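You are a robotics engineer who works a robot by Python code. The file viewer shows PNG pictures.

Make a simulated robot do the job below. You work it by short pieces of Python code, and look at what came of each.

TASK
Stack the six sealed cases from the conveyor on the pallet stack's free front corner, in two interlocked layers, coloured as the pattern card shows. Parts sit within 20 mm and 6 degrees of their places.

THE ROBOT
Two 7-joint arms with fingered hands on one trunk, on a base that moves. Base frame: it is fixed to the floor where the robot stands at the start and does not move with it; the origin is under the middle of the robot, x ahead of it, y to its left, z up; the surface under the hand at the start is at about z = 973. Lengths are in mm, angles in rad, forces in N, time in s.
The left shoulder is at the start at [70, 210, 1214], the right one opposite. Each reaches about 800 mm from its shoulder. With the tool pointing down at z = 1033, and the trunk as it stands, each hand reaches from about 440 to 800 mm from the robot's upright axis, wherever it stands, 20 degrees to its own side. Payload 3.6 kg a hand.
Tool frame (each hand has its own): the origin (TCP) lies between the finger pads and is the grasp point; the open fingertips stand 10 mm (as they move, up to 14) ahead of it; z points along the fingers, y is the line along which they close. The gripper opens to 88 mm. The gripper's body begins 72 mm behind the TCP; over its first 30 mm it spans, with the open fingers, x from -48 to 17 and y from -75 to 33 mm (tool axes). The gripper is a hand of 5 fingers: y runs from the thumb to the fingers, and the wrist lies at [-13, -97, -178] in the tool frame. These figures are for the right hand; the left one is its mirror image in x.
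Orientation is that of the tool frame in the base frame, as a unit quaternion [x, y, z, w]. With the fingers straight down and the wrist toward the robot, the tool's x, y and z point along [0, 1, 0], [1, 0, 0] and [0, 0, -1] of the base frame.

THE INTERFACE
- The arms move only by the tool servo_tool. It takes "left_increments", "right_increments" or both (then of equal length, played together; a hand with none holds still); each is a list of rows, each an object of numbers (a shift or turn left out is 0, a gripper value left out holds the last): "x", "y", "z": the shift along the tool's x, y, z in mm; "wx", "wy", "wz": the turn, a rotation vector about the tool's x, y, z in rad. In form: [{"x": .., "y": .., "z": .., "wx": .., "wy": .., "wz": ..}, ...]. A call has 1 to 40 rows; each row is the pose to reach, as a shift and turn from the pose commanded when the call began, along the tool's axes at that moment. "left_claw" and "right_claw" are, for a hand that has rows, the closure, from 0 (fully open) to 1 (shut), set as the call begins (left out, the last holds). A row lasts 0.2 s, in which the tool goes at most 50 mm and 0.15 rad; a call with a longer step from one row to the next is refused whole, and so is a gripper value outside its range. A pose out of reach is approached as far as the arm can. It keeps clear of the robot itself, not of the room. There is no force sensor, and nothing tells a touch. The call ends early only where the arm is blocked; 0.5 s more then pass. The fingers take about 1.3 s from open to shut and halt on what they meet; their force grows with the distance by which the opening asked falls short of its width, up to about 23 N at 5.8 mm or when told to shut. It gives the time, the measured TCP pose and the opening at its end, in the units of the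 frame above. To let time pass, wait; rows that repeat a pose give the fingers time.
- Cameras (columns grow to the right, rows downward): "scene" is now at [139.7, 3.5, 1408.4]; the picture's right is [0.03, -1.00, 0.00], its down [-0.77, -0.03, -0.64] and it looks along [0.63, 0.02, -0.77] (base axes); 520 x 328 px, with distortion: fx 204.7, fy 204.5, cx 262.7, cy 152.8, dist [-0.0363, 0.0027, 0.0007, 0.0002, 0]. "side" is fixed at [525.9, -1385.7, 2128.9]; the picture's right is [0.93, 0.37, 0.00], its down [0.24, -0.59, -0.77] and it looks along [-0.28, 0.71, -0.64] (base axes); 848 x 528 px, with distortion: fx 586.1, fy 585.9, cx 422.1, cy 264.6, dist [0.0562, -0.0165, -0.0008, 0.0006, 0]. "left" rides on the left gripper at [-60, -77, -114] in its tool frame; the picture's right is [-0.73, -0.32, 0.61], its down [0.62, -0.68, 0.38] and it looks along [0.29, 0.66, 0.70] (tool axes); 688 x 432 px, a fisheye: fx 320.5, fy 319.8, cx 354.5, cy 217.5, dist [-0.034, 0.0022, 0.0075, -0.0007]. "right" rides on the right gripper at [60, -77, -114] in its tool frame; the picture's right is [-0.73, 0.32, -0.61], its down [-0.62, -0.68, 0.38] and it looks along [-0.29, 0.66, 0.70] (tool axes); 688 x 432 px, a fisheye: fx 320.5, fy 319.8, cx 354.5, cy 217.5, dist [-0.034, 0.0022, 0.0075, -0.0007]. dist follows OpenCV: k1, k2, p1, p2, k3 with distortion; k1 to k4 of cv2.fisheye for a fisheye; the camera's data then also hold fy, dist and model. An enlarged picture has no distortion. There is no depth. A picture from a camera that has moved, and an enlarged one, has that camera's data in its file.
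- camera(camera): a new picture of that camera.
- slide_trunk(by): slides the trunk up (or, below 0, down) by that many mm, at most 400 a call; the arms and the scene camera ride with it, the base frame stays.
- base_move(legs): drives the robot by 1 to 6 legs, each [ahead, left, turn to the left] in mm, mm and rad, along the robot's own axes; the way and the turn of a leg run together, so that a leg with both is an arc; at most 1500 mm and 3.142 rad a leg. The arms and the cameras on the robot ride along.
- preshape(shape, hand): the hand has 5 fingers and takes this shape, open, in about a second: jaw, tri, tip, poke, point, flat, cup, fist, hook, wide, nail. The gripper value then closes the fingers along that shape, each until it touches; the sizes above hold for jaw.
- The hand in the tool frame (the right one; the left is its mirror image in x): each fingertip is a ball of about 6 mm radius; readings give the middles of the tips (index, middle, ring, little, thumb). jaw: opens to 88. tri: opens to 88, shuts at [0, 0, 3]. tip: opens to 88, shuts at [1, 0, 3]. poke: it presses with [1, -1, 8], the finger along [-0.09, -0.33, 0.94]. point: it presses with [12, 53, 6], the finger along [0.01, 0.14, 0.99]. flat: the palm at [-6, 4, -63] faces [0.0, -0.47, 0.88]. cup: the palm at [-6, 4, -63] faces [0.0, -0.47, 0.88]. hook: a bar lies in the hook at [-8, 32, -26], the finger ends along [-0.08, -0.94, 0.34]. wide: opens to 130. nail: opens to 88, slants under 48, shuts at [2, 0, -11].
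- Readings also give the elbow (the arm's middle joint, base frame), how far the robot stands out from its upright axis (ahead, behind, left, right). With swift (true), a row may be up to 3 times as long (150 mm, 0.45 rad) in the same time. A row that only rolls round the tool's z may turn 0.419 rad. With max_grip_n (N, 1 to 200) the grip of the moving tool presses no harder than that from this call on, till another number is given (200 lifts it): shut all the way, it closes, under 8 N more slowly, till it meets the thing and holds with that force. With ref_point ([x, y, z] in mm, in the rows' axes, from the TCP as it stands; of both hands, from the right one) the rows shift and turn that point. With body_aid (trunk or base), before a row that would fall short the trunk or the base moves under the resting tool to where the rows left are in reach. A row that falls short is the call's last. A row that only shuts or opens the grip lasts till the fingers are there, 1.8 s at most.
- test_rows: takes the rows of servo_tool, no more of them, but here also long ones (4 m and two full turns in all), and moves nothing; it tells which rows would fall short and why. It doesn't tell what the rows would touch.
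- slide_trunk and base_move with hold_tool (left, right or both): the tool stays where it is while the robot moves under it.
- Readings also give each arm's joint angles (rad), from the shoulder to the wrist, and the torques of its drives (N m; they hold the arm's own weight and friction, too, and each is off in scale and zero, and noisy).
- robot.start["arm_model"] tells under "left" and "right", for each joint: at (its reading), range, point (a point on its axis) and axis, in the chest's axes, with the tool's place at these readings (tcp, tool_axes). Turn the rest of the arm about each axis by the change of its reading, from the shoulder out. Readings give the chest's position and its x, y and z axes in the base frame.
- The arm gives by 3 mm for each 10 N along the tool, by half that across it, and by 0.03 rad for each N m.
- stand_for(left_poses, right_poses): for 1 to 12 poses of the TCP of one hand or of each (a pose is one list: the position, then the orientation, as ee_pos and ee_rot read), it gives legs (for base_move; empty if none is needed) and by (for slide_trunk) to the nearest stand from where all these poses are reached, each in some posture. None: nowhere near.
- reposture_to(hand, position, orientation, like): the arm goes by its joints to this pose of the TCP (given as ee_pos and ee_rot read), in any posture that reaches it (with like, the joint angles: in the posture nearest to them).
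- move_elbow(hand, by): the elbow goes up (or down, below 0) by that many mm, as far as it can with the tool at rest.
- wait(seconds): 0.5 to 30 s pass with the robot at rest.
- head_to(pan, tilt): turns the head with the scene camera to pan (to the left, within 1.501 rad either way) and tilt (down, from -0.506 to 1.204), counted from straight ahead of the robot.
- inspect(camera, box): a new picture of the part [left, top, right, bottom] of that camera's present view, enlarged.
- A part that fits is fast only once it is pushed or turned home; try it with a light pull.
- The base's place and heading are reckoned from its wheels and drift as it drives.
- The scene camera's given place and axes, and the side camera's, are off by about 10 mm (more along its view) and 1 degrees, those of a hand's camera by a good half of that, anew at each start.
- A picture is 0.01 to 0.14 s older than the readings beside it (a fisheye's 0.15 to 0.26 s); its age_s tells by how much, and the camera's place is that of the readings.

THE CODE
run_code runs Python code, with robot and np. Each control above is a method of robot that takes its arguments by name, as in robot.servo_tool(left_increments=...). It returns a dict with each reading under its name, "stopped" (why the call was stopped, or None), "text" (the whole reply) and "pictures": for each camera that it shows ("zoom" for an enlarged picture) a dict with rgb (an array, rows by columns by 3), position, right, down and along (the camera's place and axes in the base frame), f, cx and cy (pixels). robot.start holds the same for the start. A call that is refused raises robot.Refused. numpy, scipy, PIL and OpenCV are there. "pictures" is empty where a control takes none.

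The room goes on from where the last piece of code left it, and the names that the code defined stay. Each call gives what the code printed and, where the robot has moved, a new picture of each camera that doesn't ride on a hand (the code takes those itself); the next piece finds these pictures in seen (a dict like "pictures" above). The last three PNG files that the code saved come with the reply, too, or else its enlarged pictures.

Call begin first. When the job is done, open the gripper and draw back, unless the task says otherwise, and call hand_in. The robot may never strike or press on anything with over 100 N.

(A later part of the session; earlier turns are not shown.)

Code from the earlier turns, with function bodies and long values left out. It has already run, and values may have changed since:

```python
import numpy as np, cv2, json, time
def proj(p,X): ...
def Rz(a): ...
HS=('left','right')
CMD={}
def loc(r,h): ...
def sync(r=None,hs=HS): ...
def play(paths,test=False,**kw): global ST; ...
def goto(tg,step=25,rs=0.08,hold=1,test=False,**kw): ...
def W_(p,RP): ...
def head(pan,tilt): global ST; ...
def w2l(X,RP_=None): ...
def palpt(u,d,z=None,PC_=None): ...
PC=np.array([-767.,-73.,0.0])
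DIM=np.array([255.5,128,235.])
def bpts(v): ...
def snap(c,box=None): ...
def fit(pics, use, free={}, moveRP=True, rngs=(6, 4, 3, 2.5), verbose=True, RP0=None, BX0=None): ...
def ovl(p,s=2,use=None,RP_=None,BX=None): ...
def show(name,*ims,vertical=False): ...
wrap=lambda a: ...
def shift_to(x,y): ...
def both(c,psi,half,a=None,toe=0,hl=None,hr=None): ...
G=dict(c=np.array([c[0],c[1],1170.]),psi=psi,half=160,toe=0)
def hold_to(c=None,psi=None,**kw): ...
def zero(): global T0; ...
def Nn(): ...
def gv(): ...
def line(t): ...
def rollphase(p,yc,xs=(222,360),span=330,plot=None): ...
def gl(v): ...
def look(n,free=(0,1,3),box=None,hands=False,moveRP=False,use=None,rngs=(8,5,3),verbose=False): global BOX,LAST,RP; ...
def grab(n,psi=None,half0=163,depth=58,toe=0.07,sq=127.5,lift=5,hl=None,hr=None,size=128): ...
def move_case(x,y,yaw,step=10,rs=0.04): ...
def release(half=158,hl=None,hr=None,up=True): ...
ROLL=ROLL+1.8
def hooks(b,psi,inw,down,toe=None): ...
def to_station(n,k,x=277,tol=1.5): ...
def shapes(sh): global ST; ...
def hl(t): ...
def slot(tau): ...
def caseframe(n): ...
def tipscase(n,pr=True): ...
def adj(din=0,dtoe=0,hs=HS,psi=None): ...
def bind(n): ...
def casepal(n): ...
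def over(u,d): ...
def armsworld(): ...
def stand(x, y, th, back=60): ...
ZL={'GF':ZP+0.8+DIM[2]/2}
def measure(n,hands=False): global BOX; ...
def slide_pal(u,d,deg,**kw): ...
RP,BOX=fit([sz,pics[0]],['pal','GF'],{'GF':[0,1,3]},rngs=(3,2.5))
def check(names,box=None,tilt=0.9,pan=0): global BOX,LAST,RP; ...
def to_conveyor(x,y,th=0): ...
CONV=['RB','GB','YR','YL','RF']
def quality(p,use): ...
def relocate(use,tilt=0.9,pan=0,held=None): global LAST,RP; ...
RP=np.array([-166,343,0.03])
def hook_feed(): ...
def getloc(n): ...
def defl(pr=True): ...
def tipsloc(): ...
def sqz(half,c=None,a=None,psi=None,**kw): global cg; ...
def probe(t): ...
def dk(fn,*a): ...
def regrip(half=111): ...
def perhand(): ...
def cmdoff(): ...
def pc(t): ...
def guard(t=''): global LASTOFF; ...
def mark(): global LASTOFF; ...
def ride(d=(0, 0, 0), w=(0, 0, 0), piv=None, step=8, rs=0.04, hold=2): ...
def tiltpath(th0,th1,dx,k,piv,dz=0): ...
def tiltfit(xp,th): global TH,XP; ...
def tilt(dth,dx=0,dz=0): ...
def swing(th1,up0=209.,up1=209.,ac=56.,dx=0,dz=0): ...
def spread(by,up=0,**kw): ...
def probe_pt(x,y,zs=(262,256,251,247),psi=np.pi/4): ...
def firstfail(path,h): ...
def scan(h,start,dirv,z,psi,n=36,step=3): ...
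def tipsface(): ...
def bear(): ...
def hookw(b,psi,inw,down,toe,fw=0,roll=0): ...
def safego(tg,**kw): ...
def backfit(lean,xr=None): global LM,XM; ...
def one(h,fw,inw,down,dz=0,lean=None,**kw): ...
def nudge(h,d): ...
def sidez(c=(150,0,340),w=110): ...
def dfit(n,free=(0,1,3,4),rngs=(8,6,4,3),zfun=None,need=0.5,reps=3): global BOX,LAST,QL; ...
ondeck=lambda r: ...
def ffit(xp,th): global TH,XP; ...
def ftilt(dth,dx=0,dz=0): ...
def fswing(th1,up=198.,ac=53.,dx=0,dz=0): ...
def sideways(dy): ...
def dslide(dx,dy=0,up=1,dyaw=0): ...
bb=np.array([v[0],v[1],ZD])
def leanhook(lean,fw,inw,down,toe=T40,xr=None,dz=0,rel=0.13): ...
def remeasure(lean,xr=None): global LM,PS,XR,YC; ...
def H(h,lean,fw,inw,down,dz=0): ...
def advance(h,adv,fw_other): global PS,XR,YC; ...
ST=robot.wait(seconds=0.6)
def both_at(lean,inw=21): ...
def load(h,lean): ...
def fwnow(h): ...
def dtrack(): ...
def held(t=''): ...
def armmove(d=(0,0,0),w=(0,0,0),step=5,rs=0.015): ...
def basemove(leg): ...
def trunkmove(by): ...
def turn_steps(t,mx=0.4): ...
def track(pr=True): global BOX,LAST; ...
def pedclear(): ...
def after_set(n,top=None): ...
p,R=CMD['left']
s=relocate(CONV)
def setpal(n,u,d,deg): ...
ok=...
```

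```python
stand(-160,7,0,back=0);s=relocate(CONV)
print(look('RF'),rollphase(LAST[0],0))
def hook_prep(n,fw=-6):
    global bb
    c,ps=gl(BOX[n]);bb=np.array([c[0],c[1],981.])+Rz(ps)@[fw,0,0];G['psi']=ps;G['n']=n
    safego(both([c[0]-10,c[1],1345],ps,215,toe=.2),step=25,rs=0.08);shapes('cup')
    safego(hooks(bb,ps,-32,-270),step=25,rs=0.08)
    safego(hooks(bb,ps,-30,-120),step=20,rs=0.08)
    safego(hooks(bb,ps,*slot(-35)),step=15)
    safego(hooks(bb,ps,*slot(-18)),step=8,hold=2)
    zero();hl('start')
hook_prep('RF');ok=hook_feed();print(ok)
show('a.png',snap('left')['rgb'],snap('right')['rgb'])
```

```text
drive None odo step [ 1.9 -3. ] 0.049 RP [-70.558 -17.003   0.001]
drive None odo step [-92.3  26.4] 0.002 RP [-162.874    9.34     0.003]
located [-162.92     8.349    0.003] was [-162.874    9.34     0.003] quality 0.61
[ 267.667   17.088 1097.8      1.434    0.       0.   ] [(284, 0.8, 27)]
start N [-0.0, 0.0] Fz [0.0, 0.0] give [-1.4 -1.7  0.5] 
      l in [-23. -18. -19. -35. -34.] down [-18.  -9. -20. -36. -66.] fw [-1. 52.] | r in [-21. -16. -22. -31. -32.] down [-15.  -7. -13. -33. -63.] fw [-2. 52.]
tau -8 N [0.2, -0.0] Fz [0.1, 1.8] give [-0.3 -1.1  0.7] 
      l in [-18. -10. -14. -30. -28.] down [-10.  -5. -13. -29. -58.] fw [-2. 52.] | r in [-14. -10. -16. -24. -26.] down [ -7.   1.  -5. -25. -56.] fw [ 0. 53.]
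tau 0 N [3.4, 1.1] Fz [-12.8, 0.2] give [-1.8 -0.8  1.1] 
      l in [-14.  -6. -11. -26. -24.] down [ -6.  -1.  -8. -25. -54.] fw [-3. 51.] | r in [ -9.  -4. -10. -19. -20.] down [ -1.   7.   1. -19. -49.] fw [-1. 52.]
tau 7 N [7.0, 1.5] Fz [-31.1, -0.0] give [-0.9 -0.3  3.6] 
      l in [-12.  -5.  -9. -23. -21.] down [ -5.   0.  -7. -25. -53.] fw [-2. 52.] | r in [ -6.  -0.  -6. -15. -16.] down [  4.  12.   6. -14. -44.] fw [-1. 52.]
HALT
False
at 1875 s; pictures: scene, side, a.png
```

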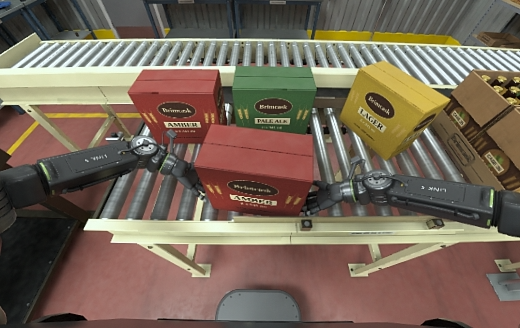

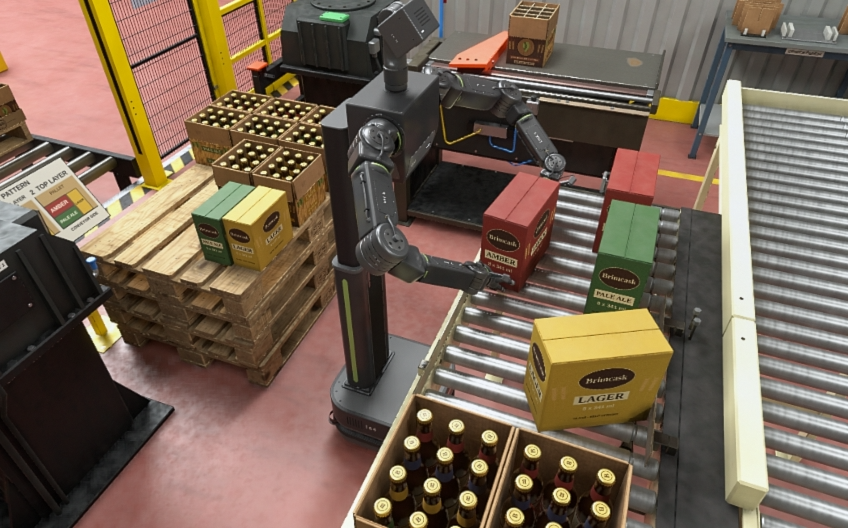

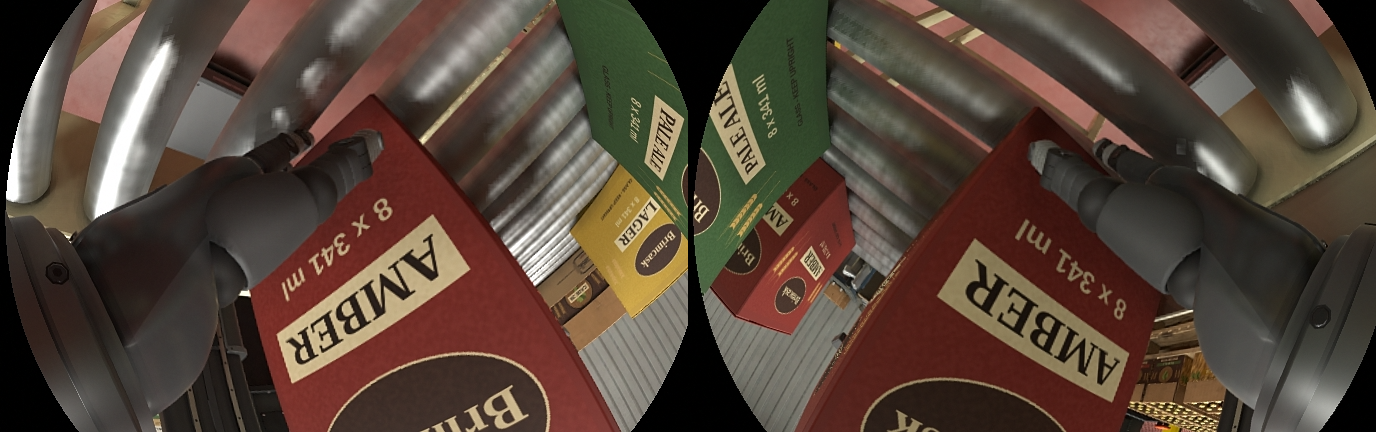

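```python
_play=play
def play(paths,test=False,**kw):
    r=_play(paths,test,**kw)
    if not test:
        e=max(np.linalg.norm(loc(ST,h)[0]-CMD[h][0]) for h in paths)
        assert e<32,('move fell short by %.0f mm'%e,ST['text'][:300])
    return r
safego(hooks(bb,G['psi'],*slot(-18)),step=6);safego(hooks(bb,G['psi'],-36,-120),step=15);safego(hooks(bb,G['psi'],-38,-270),step=25);sync()
c,ps=gl(BOX['RF']);safego(both([c[0]-10,c[1],1345],ps,215,toe=.2),step=25,rs=0.08);shapes('flat')
print(look('RF'));s=relocate(CONV)
ok=grab('RF',sq=126)
if ok: ok=to_station('RF',6)
if ok: release()
tipsloc();print(ok,look('RF'),rollphase(LAST[0],0));show('a.png',ovl(LAST[1],2,use=['RF']))
```

```text
[ 267.693   16.715 1097.8      1.436    0.       0.   ]
located [-162.555    8.871    0.001] was [-162.92     8.349    0.003] quality 0.79
   grab N [27.4, 23.3] Fz [15.5, 9.8] give [ 1.4  9.7 -3.9] t 1895.2
   moved N [30.0, 25.7] Fz [11.9, 7.7] give [-1.2 11.3 -2.7] t 1897.0
[ 275.877    3.451 1097.8      1.568    0.       0.   ]
   moved N [28.3, 27.6] Fz [9.8, 3.0] give [-0.6 10.3 -1.8] t 1898.2
[ 276.447    3.446 1097.8      1.573    0.       0.   ]
   moved N [24.1, 29.9] Fz [10.9, 4.7] give [-1.1 10.6 -2.3] t 1899.6
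[ 276.651    3.57  1097.8      1.578    0.       0.   ]
left [[454.0, 152.0, 1258.0], [436.0, 148.0, 1249.0], [417.0, 152.0, 1255.0], [397.0, 155.0, 1273.0], [476.0, 158.0, 1298.0]]
right [[457.0, -150.0, 1259.0], [439.0, -146.0, 1248.0], [419.0, -151.0, 1255.0], [400.0, -150.0, 1274.0], [479.0, -155.0, 1298.0]]
True [ 276.602    3.233 1097.8      1.576    0.       0.   ] [(284, -0.1, 28), (-191, 1.3, 27)]
at 1905 s; pictures: scene, side, a.png
```

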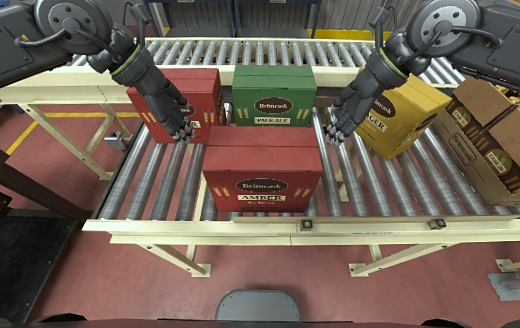

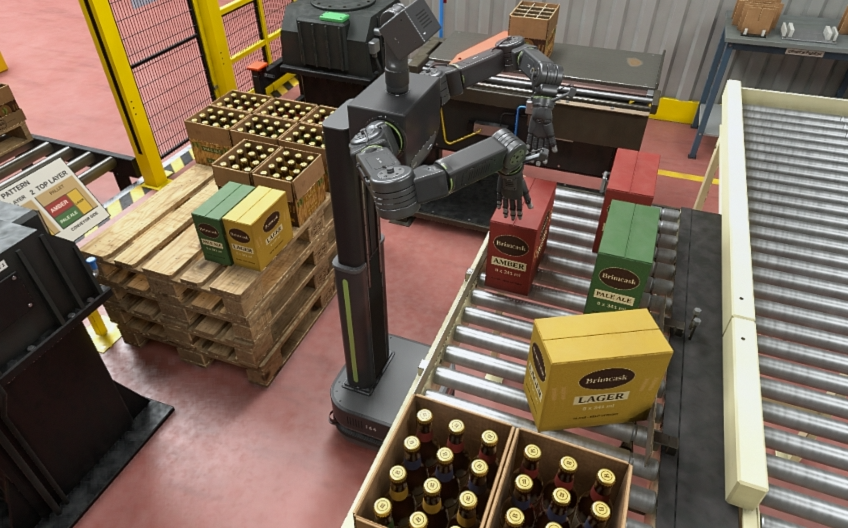

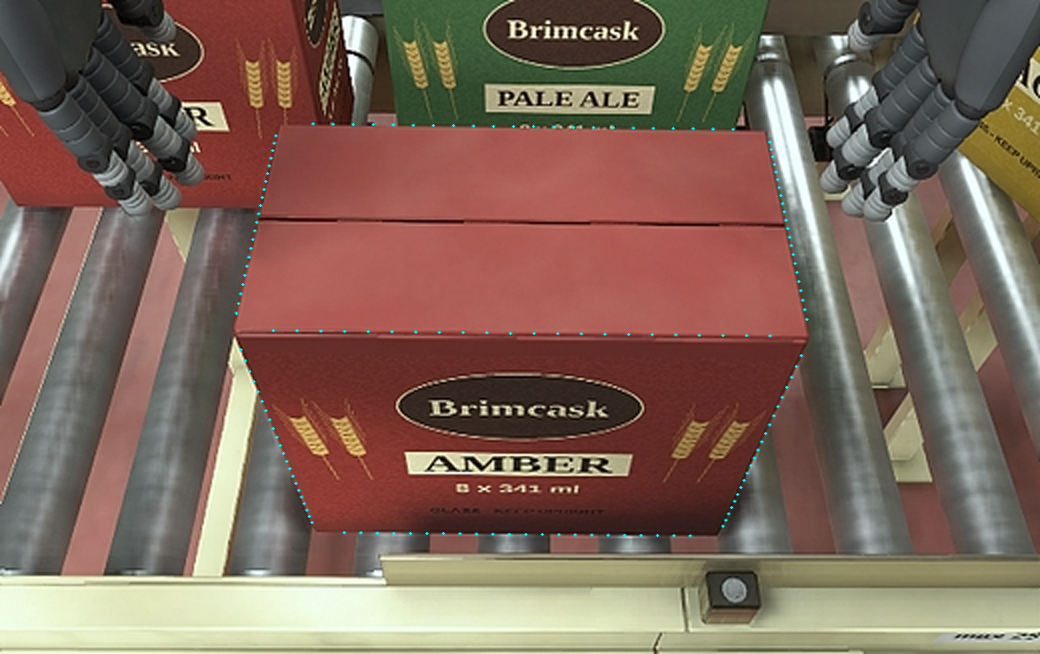

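```python
def to_station(n,k,x=277,tol=1.3):
    yt=ROLL[k]+0.5;v=BOX[n]
    if abs(v[1]-yt)>8 or abs(v[0]-x)>6 or abs((v[3]-1.575+np.pi/2)%np.pi-np.pi/2)>0.015:
        if not move_case(x+np.clip((x-v[0])*0.3,-3,3),yt,1.575): return False
        v=look(n);print(v)
    for i in range(6):
        v=BOX[n];dy=yt-v[1];da=(1.575-v[3]+np.pi/2)%np.pi-np.pi/2
        if abs(dy)<tol and abs(v[0]-x)<4 and abs(da)<0.012: return True
        o=cmdoff();pre=(o['left'][0][1]+o['right'][0][1])/2     # sideways preload now
        step=dy+(np.sign(dy)*2.2-pre if abs(dy)>=tol else 0)
        if not move_case(x if abs(v[0]-x)>3 else v[0],v[1]+step,v[3]+da*1.3): return False
        v=look(n);print(v,'preload was %.1f'%pre)
    return abs(BOX[n][1]-yt)<2.2
ok=grab('RF',sq=126)
if ok: ok=to_station('RF',6)
release()
print(ok,look('RF'),rollphase(LAST[0],0))
```

```text
grab N [32.3, 25.7] Fz [11.3, 9.2] give [ 4.   8.9 -3.3] t 1914.2
   moved N [27.4, 33.8] Fz [12.3, 9.3] give [ 2.4 10.4 -1.9] t 1915.5
[ 276.97     5.826 1097.8      1.581    0.       0.   ] preload was -2.3
True [ 277.169    5.636 1097.8      1.58     0.       0.   ] [(284, -0.3, 28), (-191, 1.2, 27)]
at 1921 s; pictures: scene, side, 2684_zoom.png, 2690_zoom.png
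```

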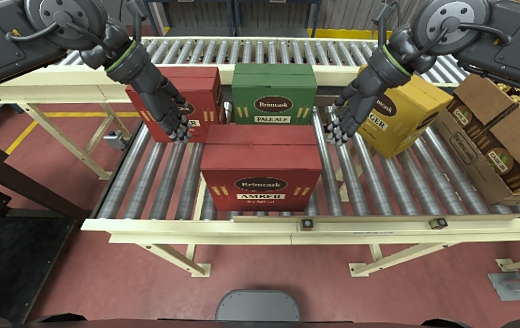

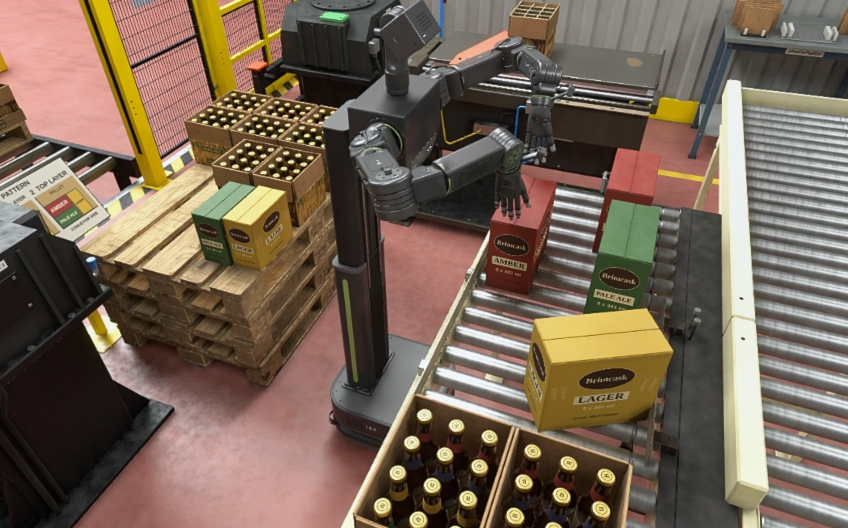

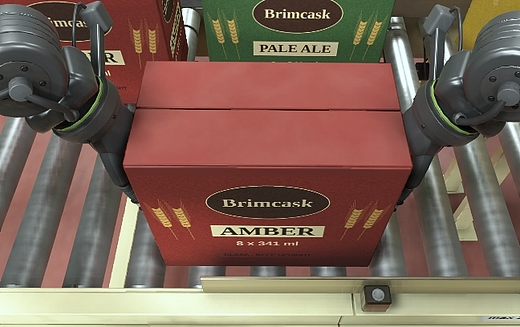

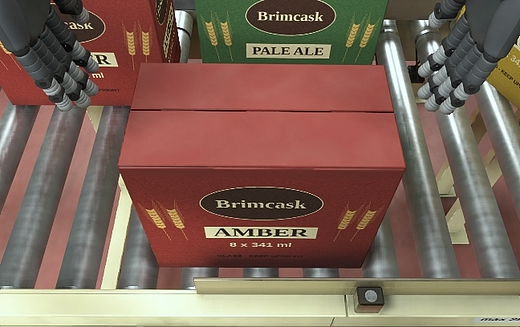

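```python
_hp=hook_prep
def hook_prep(n,k,fw=-6):
    v=BOX[n];assert abs(v[1]-ROLL[k])<2.6 and abs(v[0]-277)<6 and abs((v[3]-1.575+np.pi/2)%np.pi-np.pi/2)<0.02,('not on station',v)
    _hp(n,fw)
hook_prep('RF',6);ok=hook_feed();print(ok)
show('a.png',snap('left')['rgb'],snap('right')['rgb'])
```

```text
start N [-0.0, 0.0] Fz [0.0, 0.0] give [-1.3 -0.2 -0.1] 
      l in [-23. -18. -21. -34. -32.] down [-16.  -7. -16. -34. -64.] fw [-3. 52.] | r in [-22. -20. -22. -36. -35.] down [-18.  -6. -15. -34. -63.] fw [-1. 52.]
tau -8 N [0.8, 0.4] Fz [-1.7, -1.4] give [ 0.4 -0.3  0.8] 
      l in [-16. -12. -15. -27. -25.] down [ -8.   0.  -9. -27. -57.] fw [-0. 55.] | r in [-16. -14. -15. -29. -28.] down [-12.  -0. -10. -28. -57.] fw [-1. 53.]
tau 0 N [1.2, 1.9] Fz [-0.9, -0.6] give [-0.1 -0.3 -0.3] 
      l in [-12.  -6. -10. -22. -21.] down [ -2.   7.  -2. -20. -50.] fw [-0. 54.] | r in [-10.  -8.  -9. -24. -22.] down [ -5.   6.  -2. -21. -50.] fw [-1. 52.]
tau 7 N [0.9, -1.0] Fz [-1.5, -4.9] give [ 0.4 -0.2 -0.8] 
      l in [ -8.  -3.  -6. -19. -17.] down [  4.  12.   5. -14. -45.] fw [ 0. 54.] | r in [ -8.  -0.  -5. -18. -17.] down [  5.  11.   3. -15. -44.] fw [ 0. 53.]
tau 14 N [0.9, -1.9] Fz [-0.4, -3.7] give [ 0.4 -1.6  0.2] 
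      l in [ -3.   2.  -3. -14. -12.] down [  9.  17.  10. -10. -40.] fw [ 1. 55.] | r in [  0.   6.   1. -11. -10.] down [  8.  16.   9. -11. -40.] fw [-1. 53.]
tau 20 N [1.0, -2.4] Fz [-0.3, -4.1] give [ 0.1 -2.   0.2] 
      l in [ 3.  8.  2. -9. -9.] down [ 13.  21.  14.  -5. -35.] fw [ 0. 54.] | r in [ 4.  8.  4. -8. -7.] down [ 13.  22.  14.  -6. -34.] fw [-2. 52.]
tau 24 N [2.8, -1.9] Fz [-1.1, -7.4] give [-0.2 -1.   0.6] 
      l in [  3.   9.   4.  -9. -10.] down [ 17.  24.  19.  -1. -31.] fw [ 0. 55.] | r in [ 5. 12.  5. -7. -8.] down [ 14.  19.  15.  -4. -34.] fw [-1. 53.]
tau 27 N [4.4, 1.1] Fz [-4.8, -11.5] give [-0.1 -0.1  1.9] 
      l in [ 4. 10.  9. -7. -9.] down [ 18.  24.  15.  -1. -31.] fw [ 1. 55.] | r in [ 5. 13.  7. -6. -8.] down [ 16.  23.  17.  -2. -33.] fw [-1. 54.]
True
at 1941 s; pictures: scene, side, a.png
```

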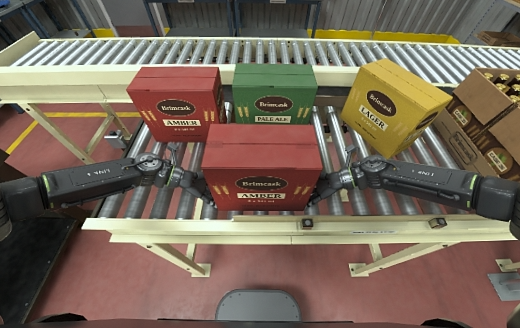

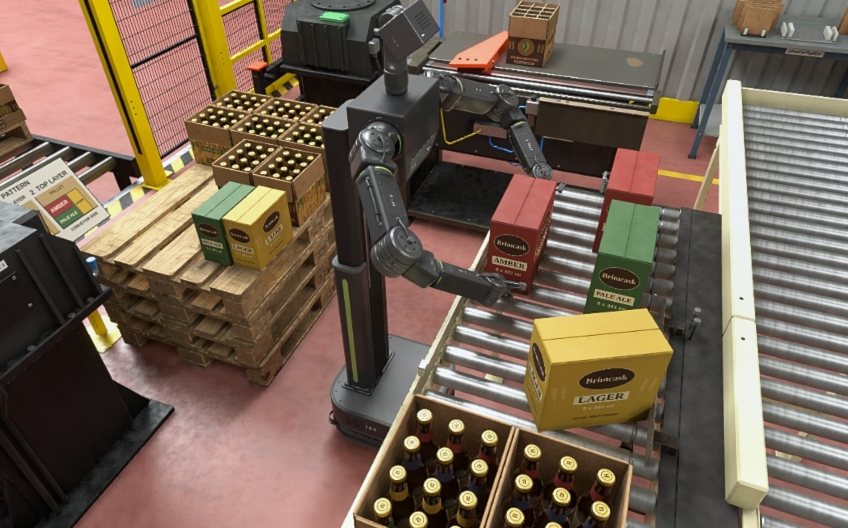

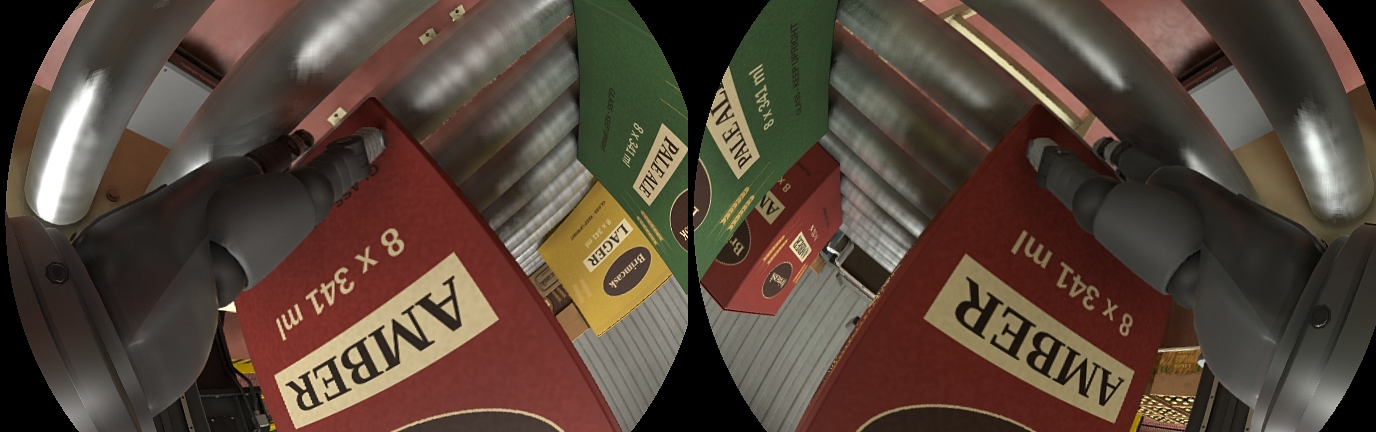

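```python
def leanfit(n,v0):
    global BOX,LAST
    s=snap('scene');BOX[n]=np.array(v0,float)
    uv=proj(W_(s,RP),bpts(BOX[n]));lo=np.maximum(uv.min(0)-25,0);hi=np.minimum(uv.max(0)+25,[520,328])
    pics=[s,snap('scene',[int(lo[0]),int(lo[1]),int(hi[0]),int(hi[1])]),snap('left'),snap('right')]
    for i,rg in enumerate(((8,6,4),(6,4),(4,3),(3,))):
        a=abs(BOX[n][4]);BOX[n][2]=980.5+DIM[2]/2*np.cos(a)+DIM[1]/2*np.sin(a);BOX[n][5]=0
        _,BOX=fit(pics[:1] if i==0 else pics,[n],{n:(0,1,3,4)},moveRP=False,verbose=False,rngs=rg)
    LAST=pics;q=[round(quality(p,[n]),2) for p in pics];print(BOX[n].round(3),'quality',q);return q
def hook_curl(n):
    global ST
    i0,d0=slot(27)
    goto(hooks(bb+[0,0,5],G['psi'],i0+8,d0,toe=np.radians(40)),step=4,hold=2);hl('preload')
    assert not ST['stopped']
    for h in HS:
        ST=robot.preshape(shape='wide',hand=h);assert not ST['stopped']
    ST=robot.wait(seconds=1.2);hl('wide')
    v=BOX[n].copy();s=1 if abs(wrap(v[3]-np.pi/2))<1 else -1
    q=leanfit(n,[v[0]-28,v[1]-2,1105,v[3]-0.02,-0.135*s,0.]);tipscase(n);return q
hook_curl('RF')
show('a.png',ovl(LAST[1],2,use=['RF']));show('b.png',ovl(LAST[2],1,use=['RF']),ovl(LAST[3],1,use=['RF']))
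```

```text
preload N [10.6, 4.7] Fz [-0.5, -6.3] give [0.6 3.4 0.1] 
      l in [  7.  12.   9.  -5. -10.] down [ 14.  23.  15.  -1. -31.] fw [ 0. 54.] | r in [ 6. 14.  8. -5. -7.] down [ 16.  20.  16.  -3. -32.] fw [-1. 53.]
wide N [4.3, 0.2] Fz [-7.8, -4.9] give [ 1.1 -0.3  0.8] 
      l in [21. 22. 19. -2. -7.] down [  -3.   -4.    0.   -2. -139.] fw [1. 9.] | r in [19. 21. 18. -2. -8.] down [  -1.   -4.   -0.   -2. -140.] fw [-0.  9.]
[ 255.211    4.879 1106.641    1.596   -0.168    0.   ] quality [0.96, 0.9, 0.18, 0.82]
l in [21. 22. 18. -3. -7.] down [   9.    6.    8.    4. -125.] fw [ 12.  -2. -16. -30.  29.] toe 38.9 x [ 0.987 -0.014 -0.162]
r in [19. 21. 18. -1. -8.] down [  10.    5.    6.    2. -127.] fw [  6.  -6. -20. -36.  25.] toe 39.0 x [ 0.986 -0.019 -0.163]
at 1946 s; pictures: scene, side, a.png, b.png
```

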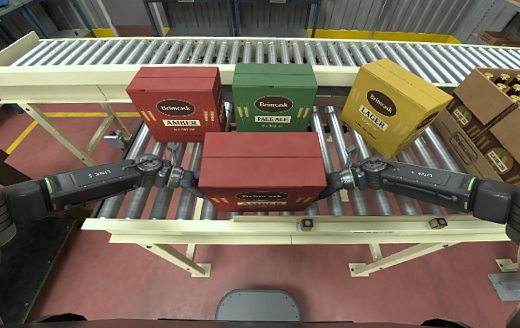

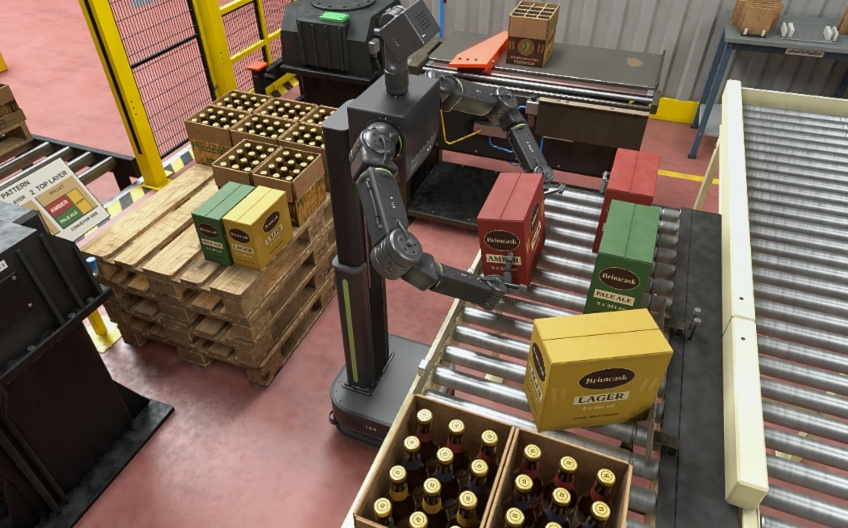

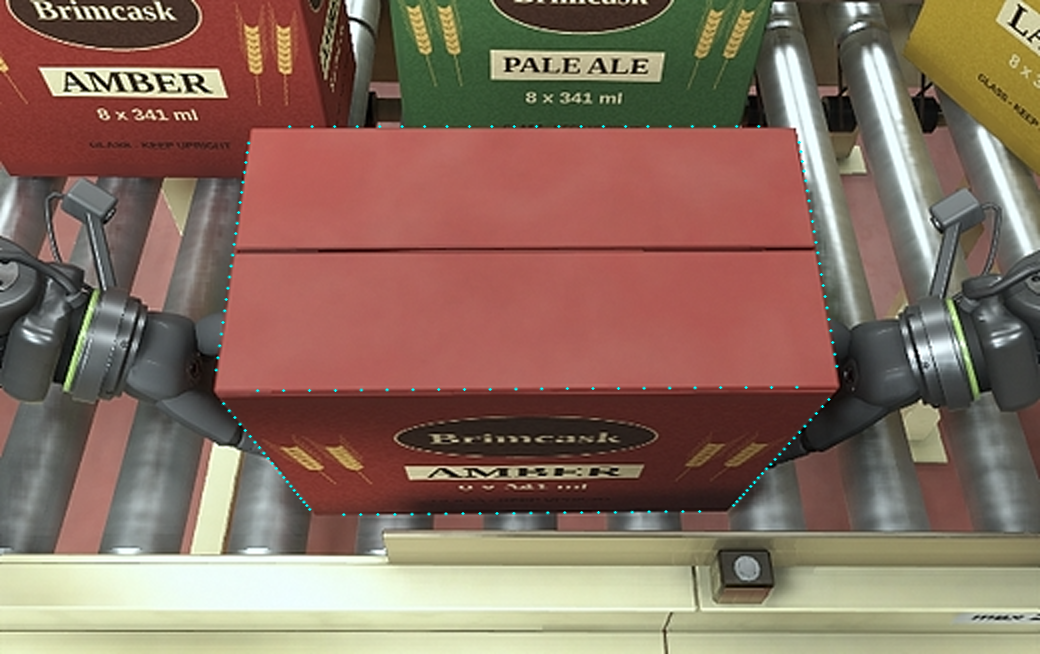

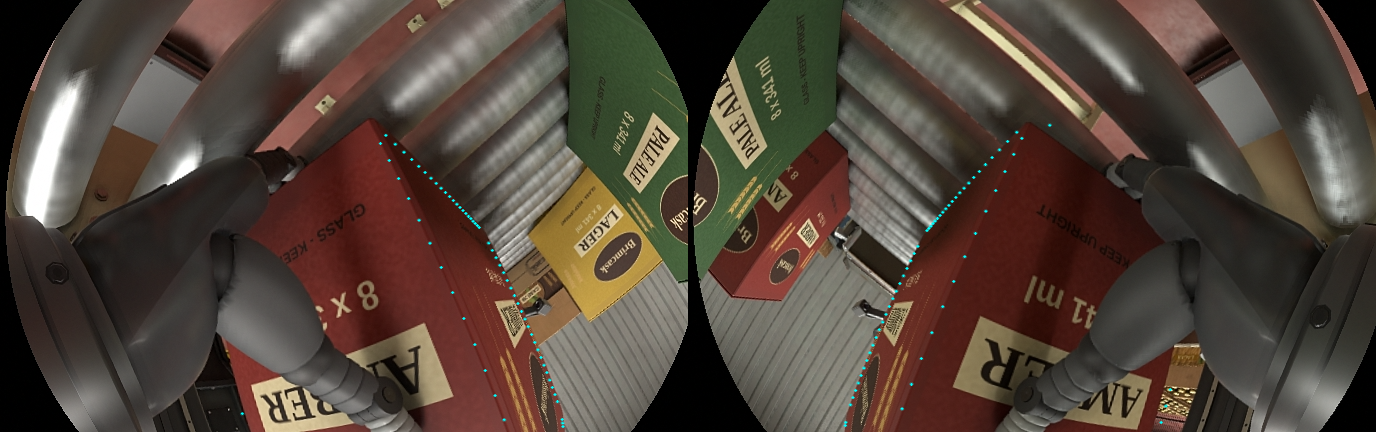

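```python
def pick_up(n):
    bind(n)
    safego(adj(3,-2),step=4,hold=1);line('snug1')
    safego(adj(3,-1.5),step=4,hold=1);line('snug2')
    safego(adj(1.5,-0.3),step=4,hold=1);line('snug3')
    if np.mean(Nn())<20: safego(adj(1,-0.2),step=4,hold=1);line('snug4')
    armmove([0,0,22],w=Rz(G['psi'])@[0,0.04,0],step=4);line('up');track()
def level_up(n):
    t=tipscase(n,pr=False);fwm=np.mean([t[h][1,0] for h in HS]);b,Rg=caseframe(n)
    want=np.clip((fwm-3)/117,-0.04,0.04)
    armmove([0,0,30],w=Rz(G['psi'])@[Rg[1,2]*0.7,want-Rg[0,2],0],step=5,rs=0.02);line('upright');track()
    armmove([0,0,48],step=7);track()
pick_up('RF')
show('a.png',ovl(LAST[1],2,use=['RF']))
```

```text
snug1 N [14.2, 9.2] Fz [-6.0, -6.1] give [1.  3.  0.5] t 1946.9
   snug2 N [25.1, 19.5] Fz [-4.6, -4.2] give [0.8 7.8 0.6] t 1948.1
   snug3 N [29.7, 23.8] Fz [-3.8, -1.4] give [ 1.   9.7 -0.1] t 1949.1
   arms [[-3.0, -9.0, 6.0], [-1.0, 10.0, 10.0]]
   up N [26.6, 23.0] Fz [21.3, 23.6] give [ 1.6 10.1 -8.4] t 1951.3
case bottom [ 439.7   -4.7 1002.8] yaw 0.019 lean -0.118 tilt -0.009 rel [4.5 0.7 8.6] [-0.011 -0.151  0.025] quality [1.0, 0.98, 0.84, 0.78]
l in [21. 22. 18. -3. -6.] down [   6.    6.    4.    2. -131.] fw [ 11.  -3. -17. -32.  29.] toe 37.8 x [ 0.988 -0.014 -0.153]
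r in [20. 21. 19. -0. -4.] down [   9.    9.    5.    1. -130.] fw [  6.  -8. -22. -37.  22.] toe 36.6 x [ 0.989 -0.005 -0.147]
at 1951 s; pictures: scene, side, a.png
```

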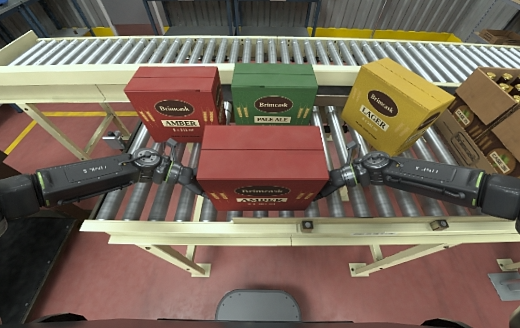

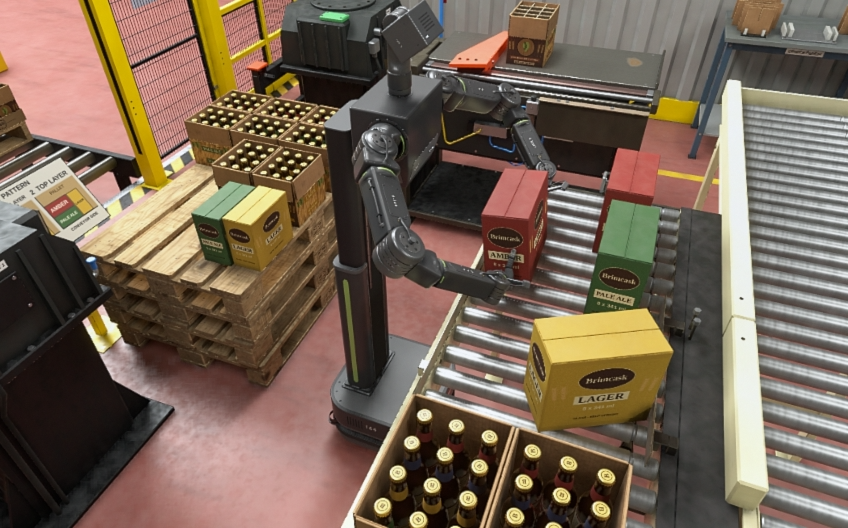

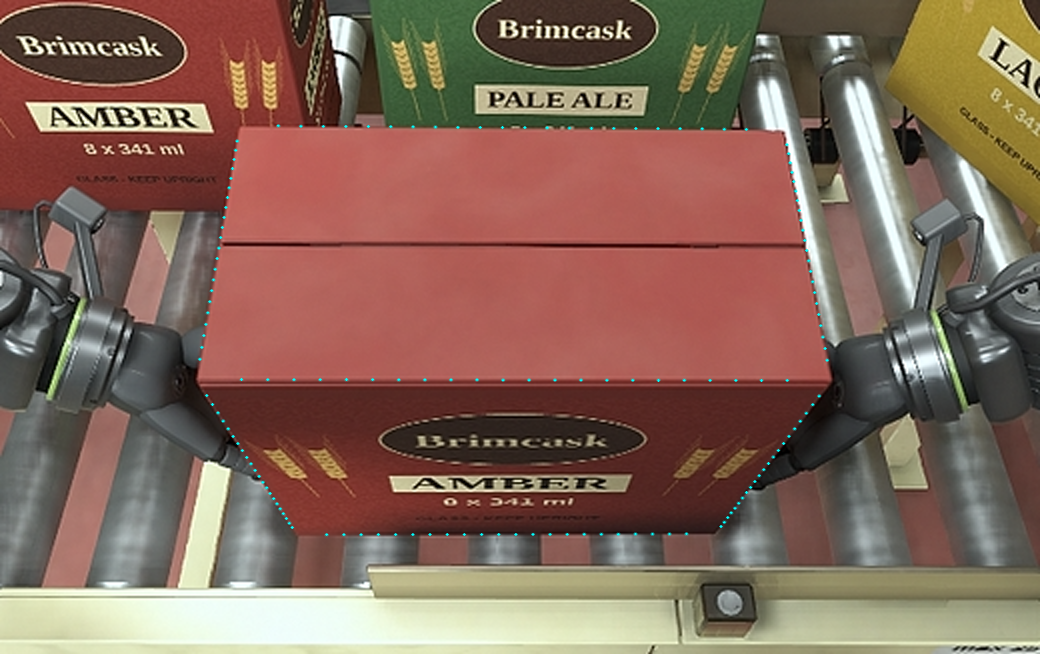

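```python
level_up('RF');CONV.remove('RF')
basemove([-185,0,0]);basemove([0,-130,0])
turn_steps((1.25,));track()
turn_steps((1.28,));track()
s=relocate(['pal','GF','YL'],pan=0.7,held='RF');guard('head');head(0,0.9);guard('head');held()
print(casepal('RF'),over(38,33));armsworld()
```

```text
arms [[-3.0, -10.0, 7.0], [0.0, 12.0, 11.0]]
   upright N [27.7, 25.6] Fz [23.7, 24.3] give [ 1.4 11.5 -9.6] t 1953.6
case bottom [ 440.6   -3.9 1030.6] yaw 0.018 lean -0.061 tilt -0.006 rel [4.9 1.4 8. ] [ 0.    -0.169  0.029] quality [0.98, 0.96, 0.76, 0.77]
l in [20. 21. 17. -3. -6.] down [   8.    7.    6.    3. -130.] fw [ 12.  -3. -17. -33.  29.] toe 37.9 x [ 0.985 -0.012 -0.17 ]
r in [16. 19. 14. -3. -4.] down [   9.    7.    4.   -2. -131.] fw [  4.  -9. -23. -37.  22.] toe 36.3 x [ 0.986 -0.001 -0.167]
   arms [[-3.0, -9.0, 7.0], [-2.0, 11.0, 10.0]]
case bottom [ 441.    -4.8 1079. ] yaw 0.018 lean -0.050 tilt -0.008 rel [4.7 0.3 7.7] [-0.004 -0.157  0.024] quality [0.9, 0.97, 0.78, 0.38]
l in [20. 21. 17. -4. -5.] down [  10.    6.    5.    2. -130.] fw [ 11.  -3. -18. -32.  28.] toe 37.7 x [ 0.987 -0.015 -0.158]
r in [19. 21. 17. -2. -2.] down [   8.    8.    6.   -1. -132.] fw [  6.  -8. -23. -36.  23.] toe 36.3 x [ 0.988  0.002 -0.156]
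drive None odo step [-187.2   -2.8] 0.0 RP [-349.747    5.917    0.001]
    base offs [[-5.0, -10.0, 10.0], [-4.0, 11.0, 10.0]] N [29.8, 27.7] Fz [24.1, 24.7] t 1958.6
drive None odo step [   5.8 -129.1] -0.001 RP [-343.834 -123.176   -0.   ]
    base offs [[-4.0, -10.0, 8.0], [-1.0, 12.0, 10.0]] N [29.7, 26.9] Fz [21.5, 24.2] t 1964.8
drive None odo step [-2.3  2.1] 0.321 RP [-346.113 -121.091    0.321]
    base offs [[-4.0, -9.0, 7.0], [-2.0, 11.0, 11.0]] N [30.6, 28.6] Fz [22.3, 23.2] t 1970.1
drive None odo step [-2.4 -2.9] 0.313 RP [-347.457 -124.574    0.634]
    base offs [[-3.0, -10.0, 8.0], [-2.0, 12.0, 10.0]] N [30.5, 28.7] Fz [21.9, 21.8] t 1975.4
drive None odo step [3.9 0.5] 0.323 RP [-344.552 -121.874    0.957]
    base offs [[-4.0, -10.0, 8.0], [-2.0, 11.0, 9.0]] N [31.4, 28.9] Fz [21.6, 23.3] t 1980.2
drive None odo step [2.9 1.8] 0.327 RP [-344.347 -118.428    1.284]
    base offs [[-2.0, -11.0, 7.0], [-1.0, 13.0, 10.0]] N [31.5, 29.7] Fz [20.8, 23.6] t 1985.1
case bottom [ 437.    -5.9 1078.5] yaw 0.016 lean -0.046 tilt -0.012 rel [4.4 0.6 7.6] [ 0.002 -0.155  0.025] quality [0.98, 0.97, 0.62, 0.68]
l in [18. 19. 16. -6. -8.] down [   8.    7.    6.    2. -128.] fw [ 12.  -3. -16. -32.  28.] toe 38.1 x [ 0.988 -0.012 -0.154]
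r in [17. 19. 15. -3. -3.] down [   8.    7.    5.   -3. -131.] fw [  5.  -8. -22. -36.  22.] toe 35.9 x [ 0.988 -0.006 -0.156]
drive None odo step [-3.1  1.3] 0.324 RP [-346.502 -120.998    1.608]
    base offs [[-3.0, -10.0, 7.0], [-2.0, 12.0, 10.0]] N [31.4, 29.4] Fz [21.4, 24.2] t 1990.5
drive None odo step [1.6 1. ] 0.331 RP [-347.562 -119.409    1.939]
    base offs [[-4.0, -9.0, 9.0], [-2.0, 12.0, 9.0]] N [31.5, 28.2] Fz [20.4, 23.5] t 1995.4
drive None odo step [-1.7 -0.8] 0.331 RP [-346.238 -120.753    2.27 ]
    base offs [[-4.0, -10.0, 8.0], [-2.0, 12.0, 10.0]] N [31.5, 29.4] Fz [22.0, 23.8] t 2000.4
drive None odo step [ 2.1 -1. ] 0.326 RP [-346.82  -118.455    2.596]
    base offs [[-3.0, -9.0, 8.0], [-1.0, 12.0, 10.0]] N [31.2, 29.8] Fz [21.0, 21.9] t 2005.8
case bottom [ 436.9   -3.8 1078. ] yaw 0.016 lean -0.047 tilt -0.013 rel [3.1 3.1 7.3] [ 0.008 -0.157  0.029] quality [0.95, 0.81, 0.82, 0.57]
l in [22. 23. 19. -2. -3.] down [  10.    7.    7.    3. -129.] fw [ 12.  -1. -15. -30.  30.] toe 38.0 x [ 0.988 -0.01  -0.155]
r in [17. 18. 14. -4. -4.] down [   6.    6.    3.   -4. -132.] fw [  7.  -7. -22. -36.  23.] toe 35.8 x [ 0.988 -0.007 -0.157]
located [-345.557 -118.654    2.532] was [-346.82  -118.455    2.596] quality 0.90
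    head offs [[-3.0, -9.0, 8.0], [-1.0, 12.0, 10.0]] N [31.6, 28.9] Fz [23.3, 23.9] t 2007.3
    head offs [[-3.0, -9.0, 8.0], [-1.0, 12.0, 10.0]] N [31.5, 29.5] Fz [21.9, 23.2] t 2008.7
[ 214.7  -63.5 1078.   -34.6   -2.7   -0.7] [-24.282 199.886   0.   ]
left elbow [-805. -366. 1327.] wrist [-876. -106. 1212.]
right elbow [-275.  399. 1346.] wrist [-535.  384. 1213.]
at 2009 s; pictures: scene, side, 2754_zoom.png, 2776_zoom.png, 2792_zoom.png
```

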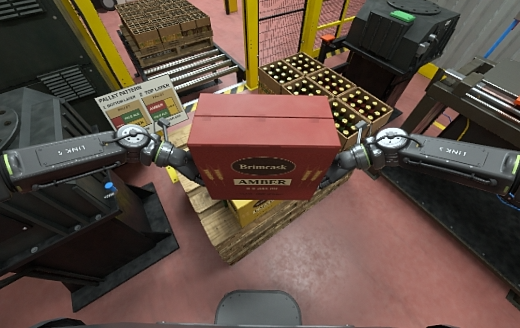

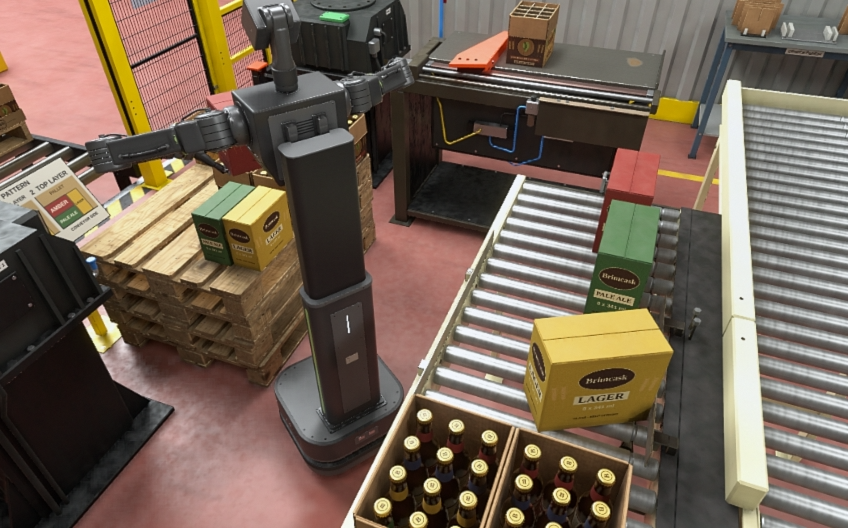

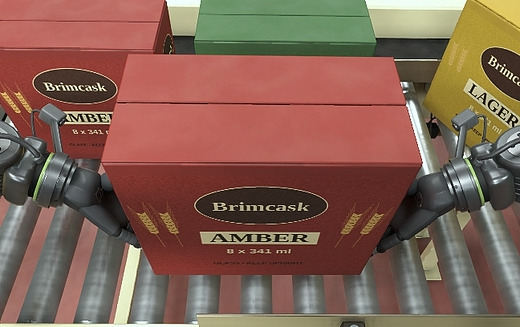

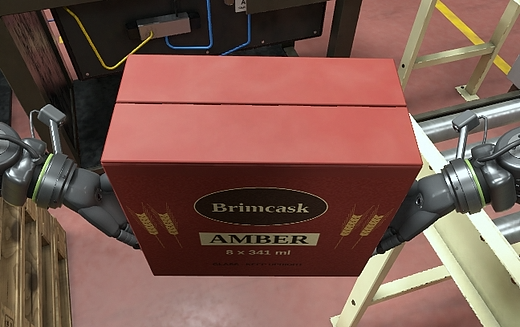

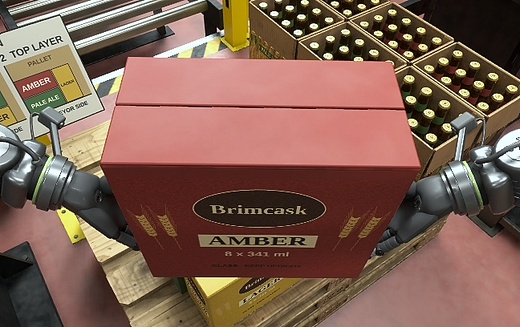

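```python
guard('start');held()
d=w2l([-447,-290,0]);print(d)
basemove([d[0],d[1],0])
track()
print(casepal('RF'),over(38,33));pedclear();armsworld()
```

```text
start offs [[-3.0, -9.0, 8.0], [-1.0, 12.0, 10.0]] N [31.5, 29.5] Fz [21.9, 23.2] t 2008.7
[-15.015 198.556   0.   ]
drive None odo step [-19.2 196.7] -0.001 RP [-442.476 -290.87     2.531]
    base offs [[-4.0, -11.0, 9.0], [-3.0, 11.0, 10.0]] N [31.1, 29.0] Fz [22.1, 23.7] t 2016.9
case bottom [ 443.2   -6.8 1076.8] yaw 0.018 lean -0.048 tilt -0.019 rel [3.9 2.3 6.9] [ 0.016 -0.158  0.025] quality [0.91, 0.59, 0.92, 0.55]
l in [20. 22. 18. -3. -5.] down [  11.    8.    7.    3. -129.] fw [ 12.  -2. -16. -31.  29.] toe 38.3 x [ 0.988 -0.014 -0.156]
r in [15. 18. 14. -4. -3.] down [   5.    5.    3.   -5. -133.] fw [  6.  -7. -22. -36.  24.] toe 35.5 x [ 0.987 -0.01  -0.159]
[  50.    38.4 1076.8  -34.6   -2.8   -1.1] [-11.418   6.596   0.   ]
left arm axis to pedestal (plan) 97 mm
left elbow [-905. -532. 1327.] wrist [-976. -272. 1212.]
right elbow [-374.  233. 1346.] wrist [-635.  218. 1214.]
at 2017 s; pictures: scene, side, 2808_zoom.png
```

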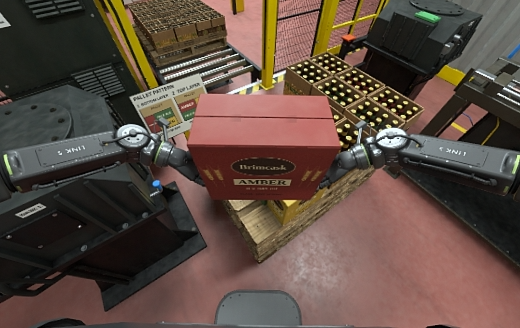

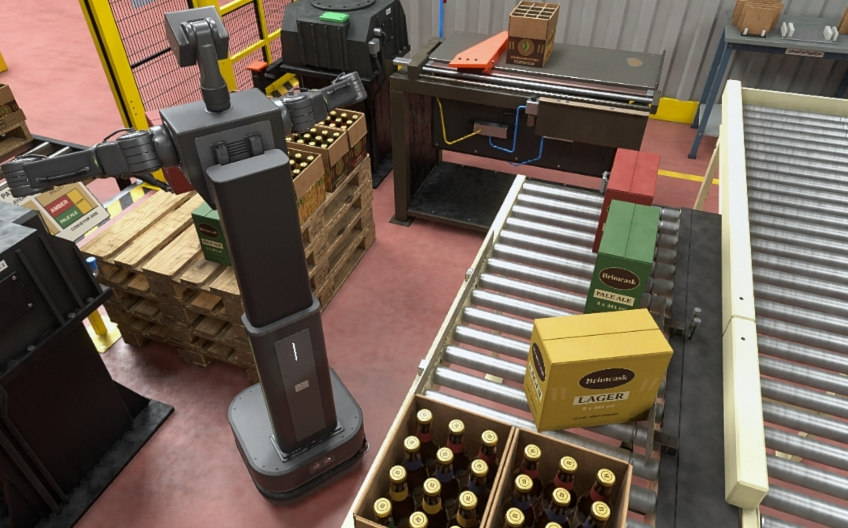

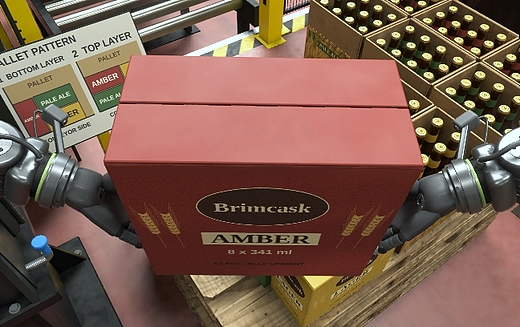

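```python
armmove(w=[0,0,-0.195]);armmove(w=[0,0,-0.195])
track()
print(casepal('RF'),over(38,33));pedclear();armsworld()
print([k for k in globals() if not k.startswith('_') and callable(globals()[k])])
```

```text
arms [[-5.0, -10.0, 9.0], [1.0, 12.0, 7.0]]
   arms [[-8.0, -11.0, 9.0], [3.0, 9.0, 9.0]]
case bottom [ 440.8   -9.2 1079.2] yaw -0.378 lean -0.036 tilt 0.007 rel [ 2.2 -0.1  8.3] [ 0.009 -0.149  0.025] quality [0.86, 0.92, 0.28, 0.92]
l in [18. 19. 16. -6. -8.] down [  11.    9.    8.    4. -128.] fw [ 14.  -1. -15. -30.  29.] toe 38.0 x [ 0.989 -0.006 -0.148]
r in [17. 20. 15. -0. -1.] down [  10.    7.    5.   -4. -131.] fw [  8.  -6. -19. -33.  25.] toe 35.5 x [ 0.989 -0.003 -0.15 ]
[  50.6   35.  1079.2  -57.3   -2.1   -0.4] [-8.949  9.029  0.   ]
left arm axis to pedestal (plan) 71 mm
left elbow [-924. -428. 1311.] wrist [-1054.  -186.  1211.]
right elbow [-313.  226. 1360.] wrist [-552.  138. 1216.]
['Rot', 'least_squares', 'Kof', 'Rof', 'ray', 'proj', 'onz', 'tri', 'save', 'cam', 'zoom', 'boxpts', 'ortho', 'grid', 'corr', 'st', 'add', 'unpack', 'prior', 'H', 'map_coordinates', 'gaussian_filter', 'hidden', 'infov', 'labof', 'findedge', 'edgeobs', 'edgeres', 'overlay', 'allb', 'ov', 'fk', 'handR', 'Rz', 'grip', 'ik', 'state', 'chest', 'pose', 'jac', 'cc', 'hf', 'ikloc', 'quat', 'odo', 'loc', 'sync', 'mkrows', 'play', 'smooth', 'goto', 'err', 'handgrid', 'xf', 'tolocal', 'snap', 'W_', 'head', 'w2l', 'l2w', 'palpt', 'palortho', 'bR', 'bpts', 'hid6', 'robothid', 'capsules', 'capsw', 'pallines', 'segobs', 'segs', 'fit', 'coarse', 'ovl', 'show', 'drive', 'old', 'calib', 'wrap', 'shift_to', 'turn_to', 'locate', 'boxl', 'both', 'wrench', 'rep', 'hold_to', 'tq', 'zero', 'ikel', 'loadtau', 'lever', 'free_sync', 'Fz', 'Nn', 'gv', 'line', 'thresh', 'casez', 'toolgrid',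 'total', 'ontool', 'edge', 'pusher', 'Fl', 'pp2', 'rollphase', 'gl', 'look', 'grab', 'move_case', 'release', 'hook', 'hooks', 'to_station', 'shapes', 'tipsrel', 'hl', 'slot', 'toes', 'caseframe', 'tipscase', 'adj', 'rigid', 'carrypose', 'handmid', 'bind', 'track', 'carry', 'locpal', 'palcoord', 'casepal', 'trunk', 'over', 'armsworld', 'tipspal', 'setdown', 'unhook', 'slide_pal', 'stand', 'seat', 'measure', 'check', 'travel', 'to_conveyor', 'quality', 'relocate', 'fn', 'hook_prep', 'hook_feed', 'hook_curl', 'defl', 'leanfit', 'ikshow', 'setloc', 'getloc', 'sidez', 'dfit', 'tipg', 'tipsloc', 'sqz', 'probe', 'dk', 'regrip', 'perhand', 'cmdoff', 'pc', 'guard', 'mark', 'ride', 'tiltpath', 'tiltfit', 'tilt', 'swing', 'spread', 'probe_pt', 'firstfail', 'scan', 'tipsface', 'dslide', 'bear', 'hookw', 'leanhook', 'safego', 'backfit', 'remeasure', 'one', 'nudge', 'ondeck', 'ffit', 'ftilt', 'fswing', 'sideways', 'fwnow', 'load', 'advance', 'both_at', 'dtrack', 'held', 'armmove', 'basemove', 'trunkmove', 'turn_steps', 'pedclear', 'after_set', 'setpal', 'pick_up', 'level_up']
at 2024 s; pictures: scene, side, 2821_zoom.png
```

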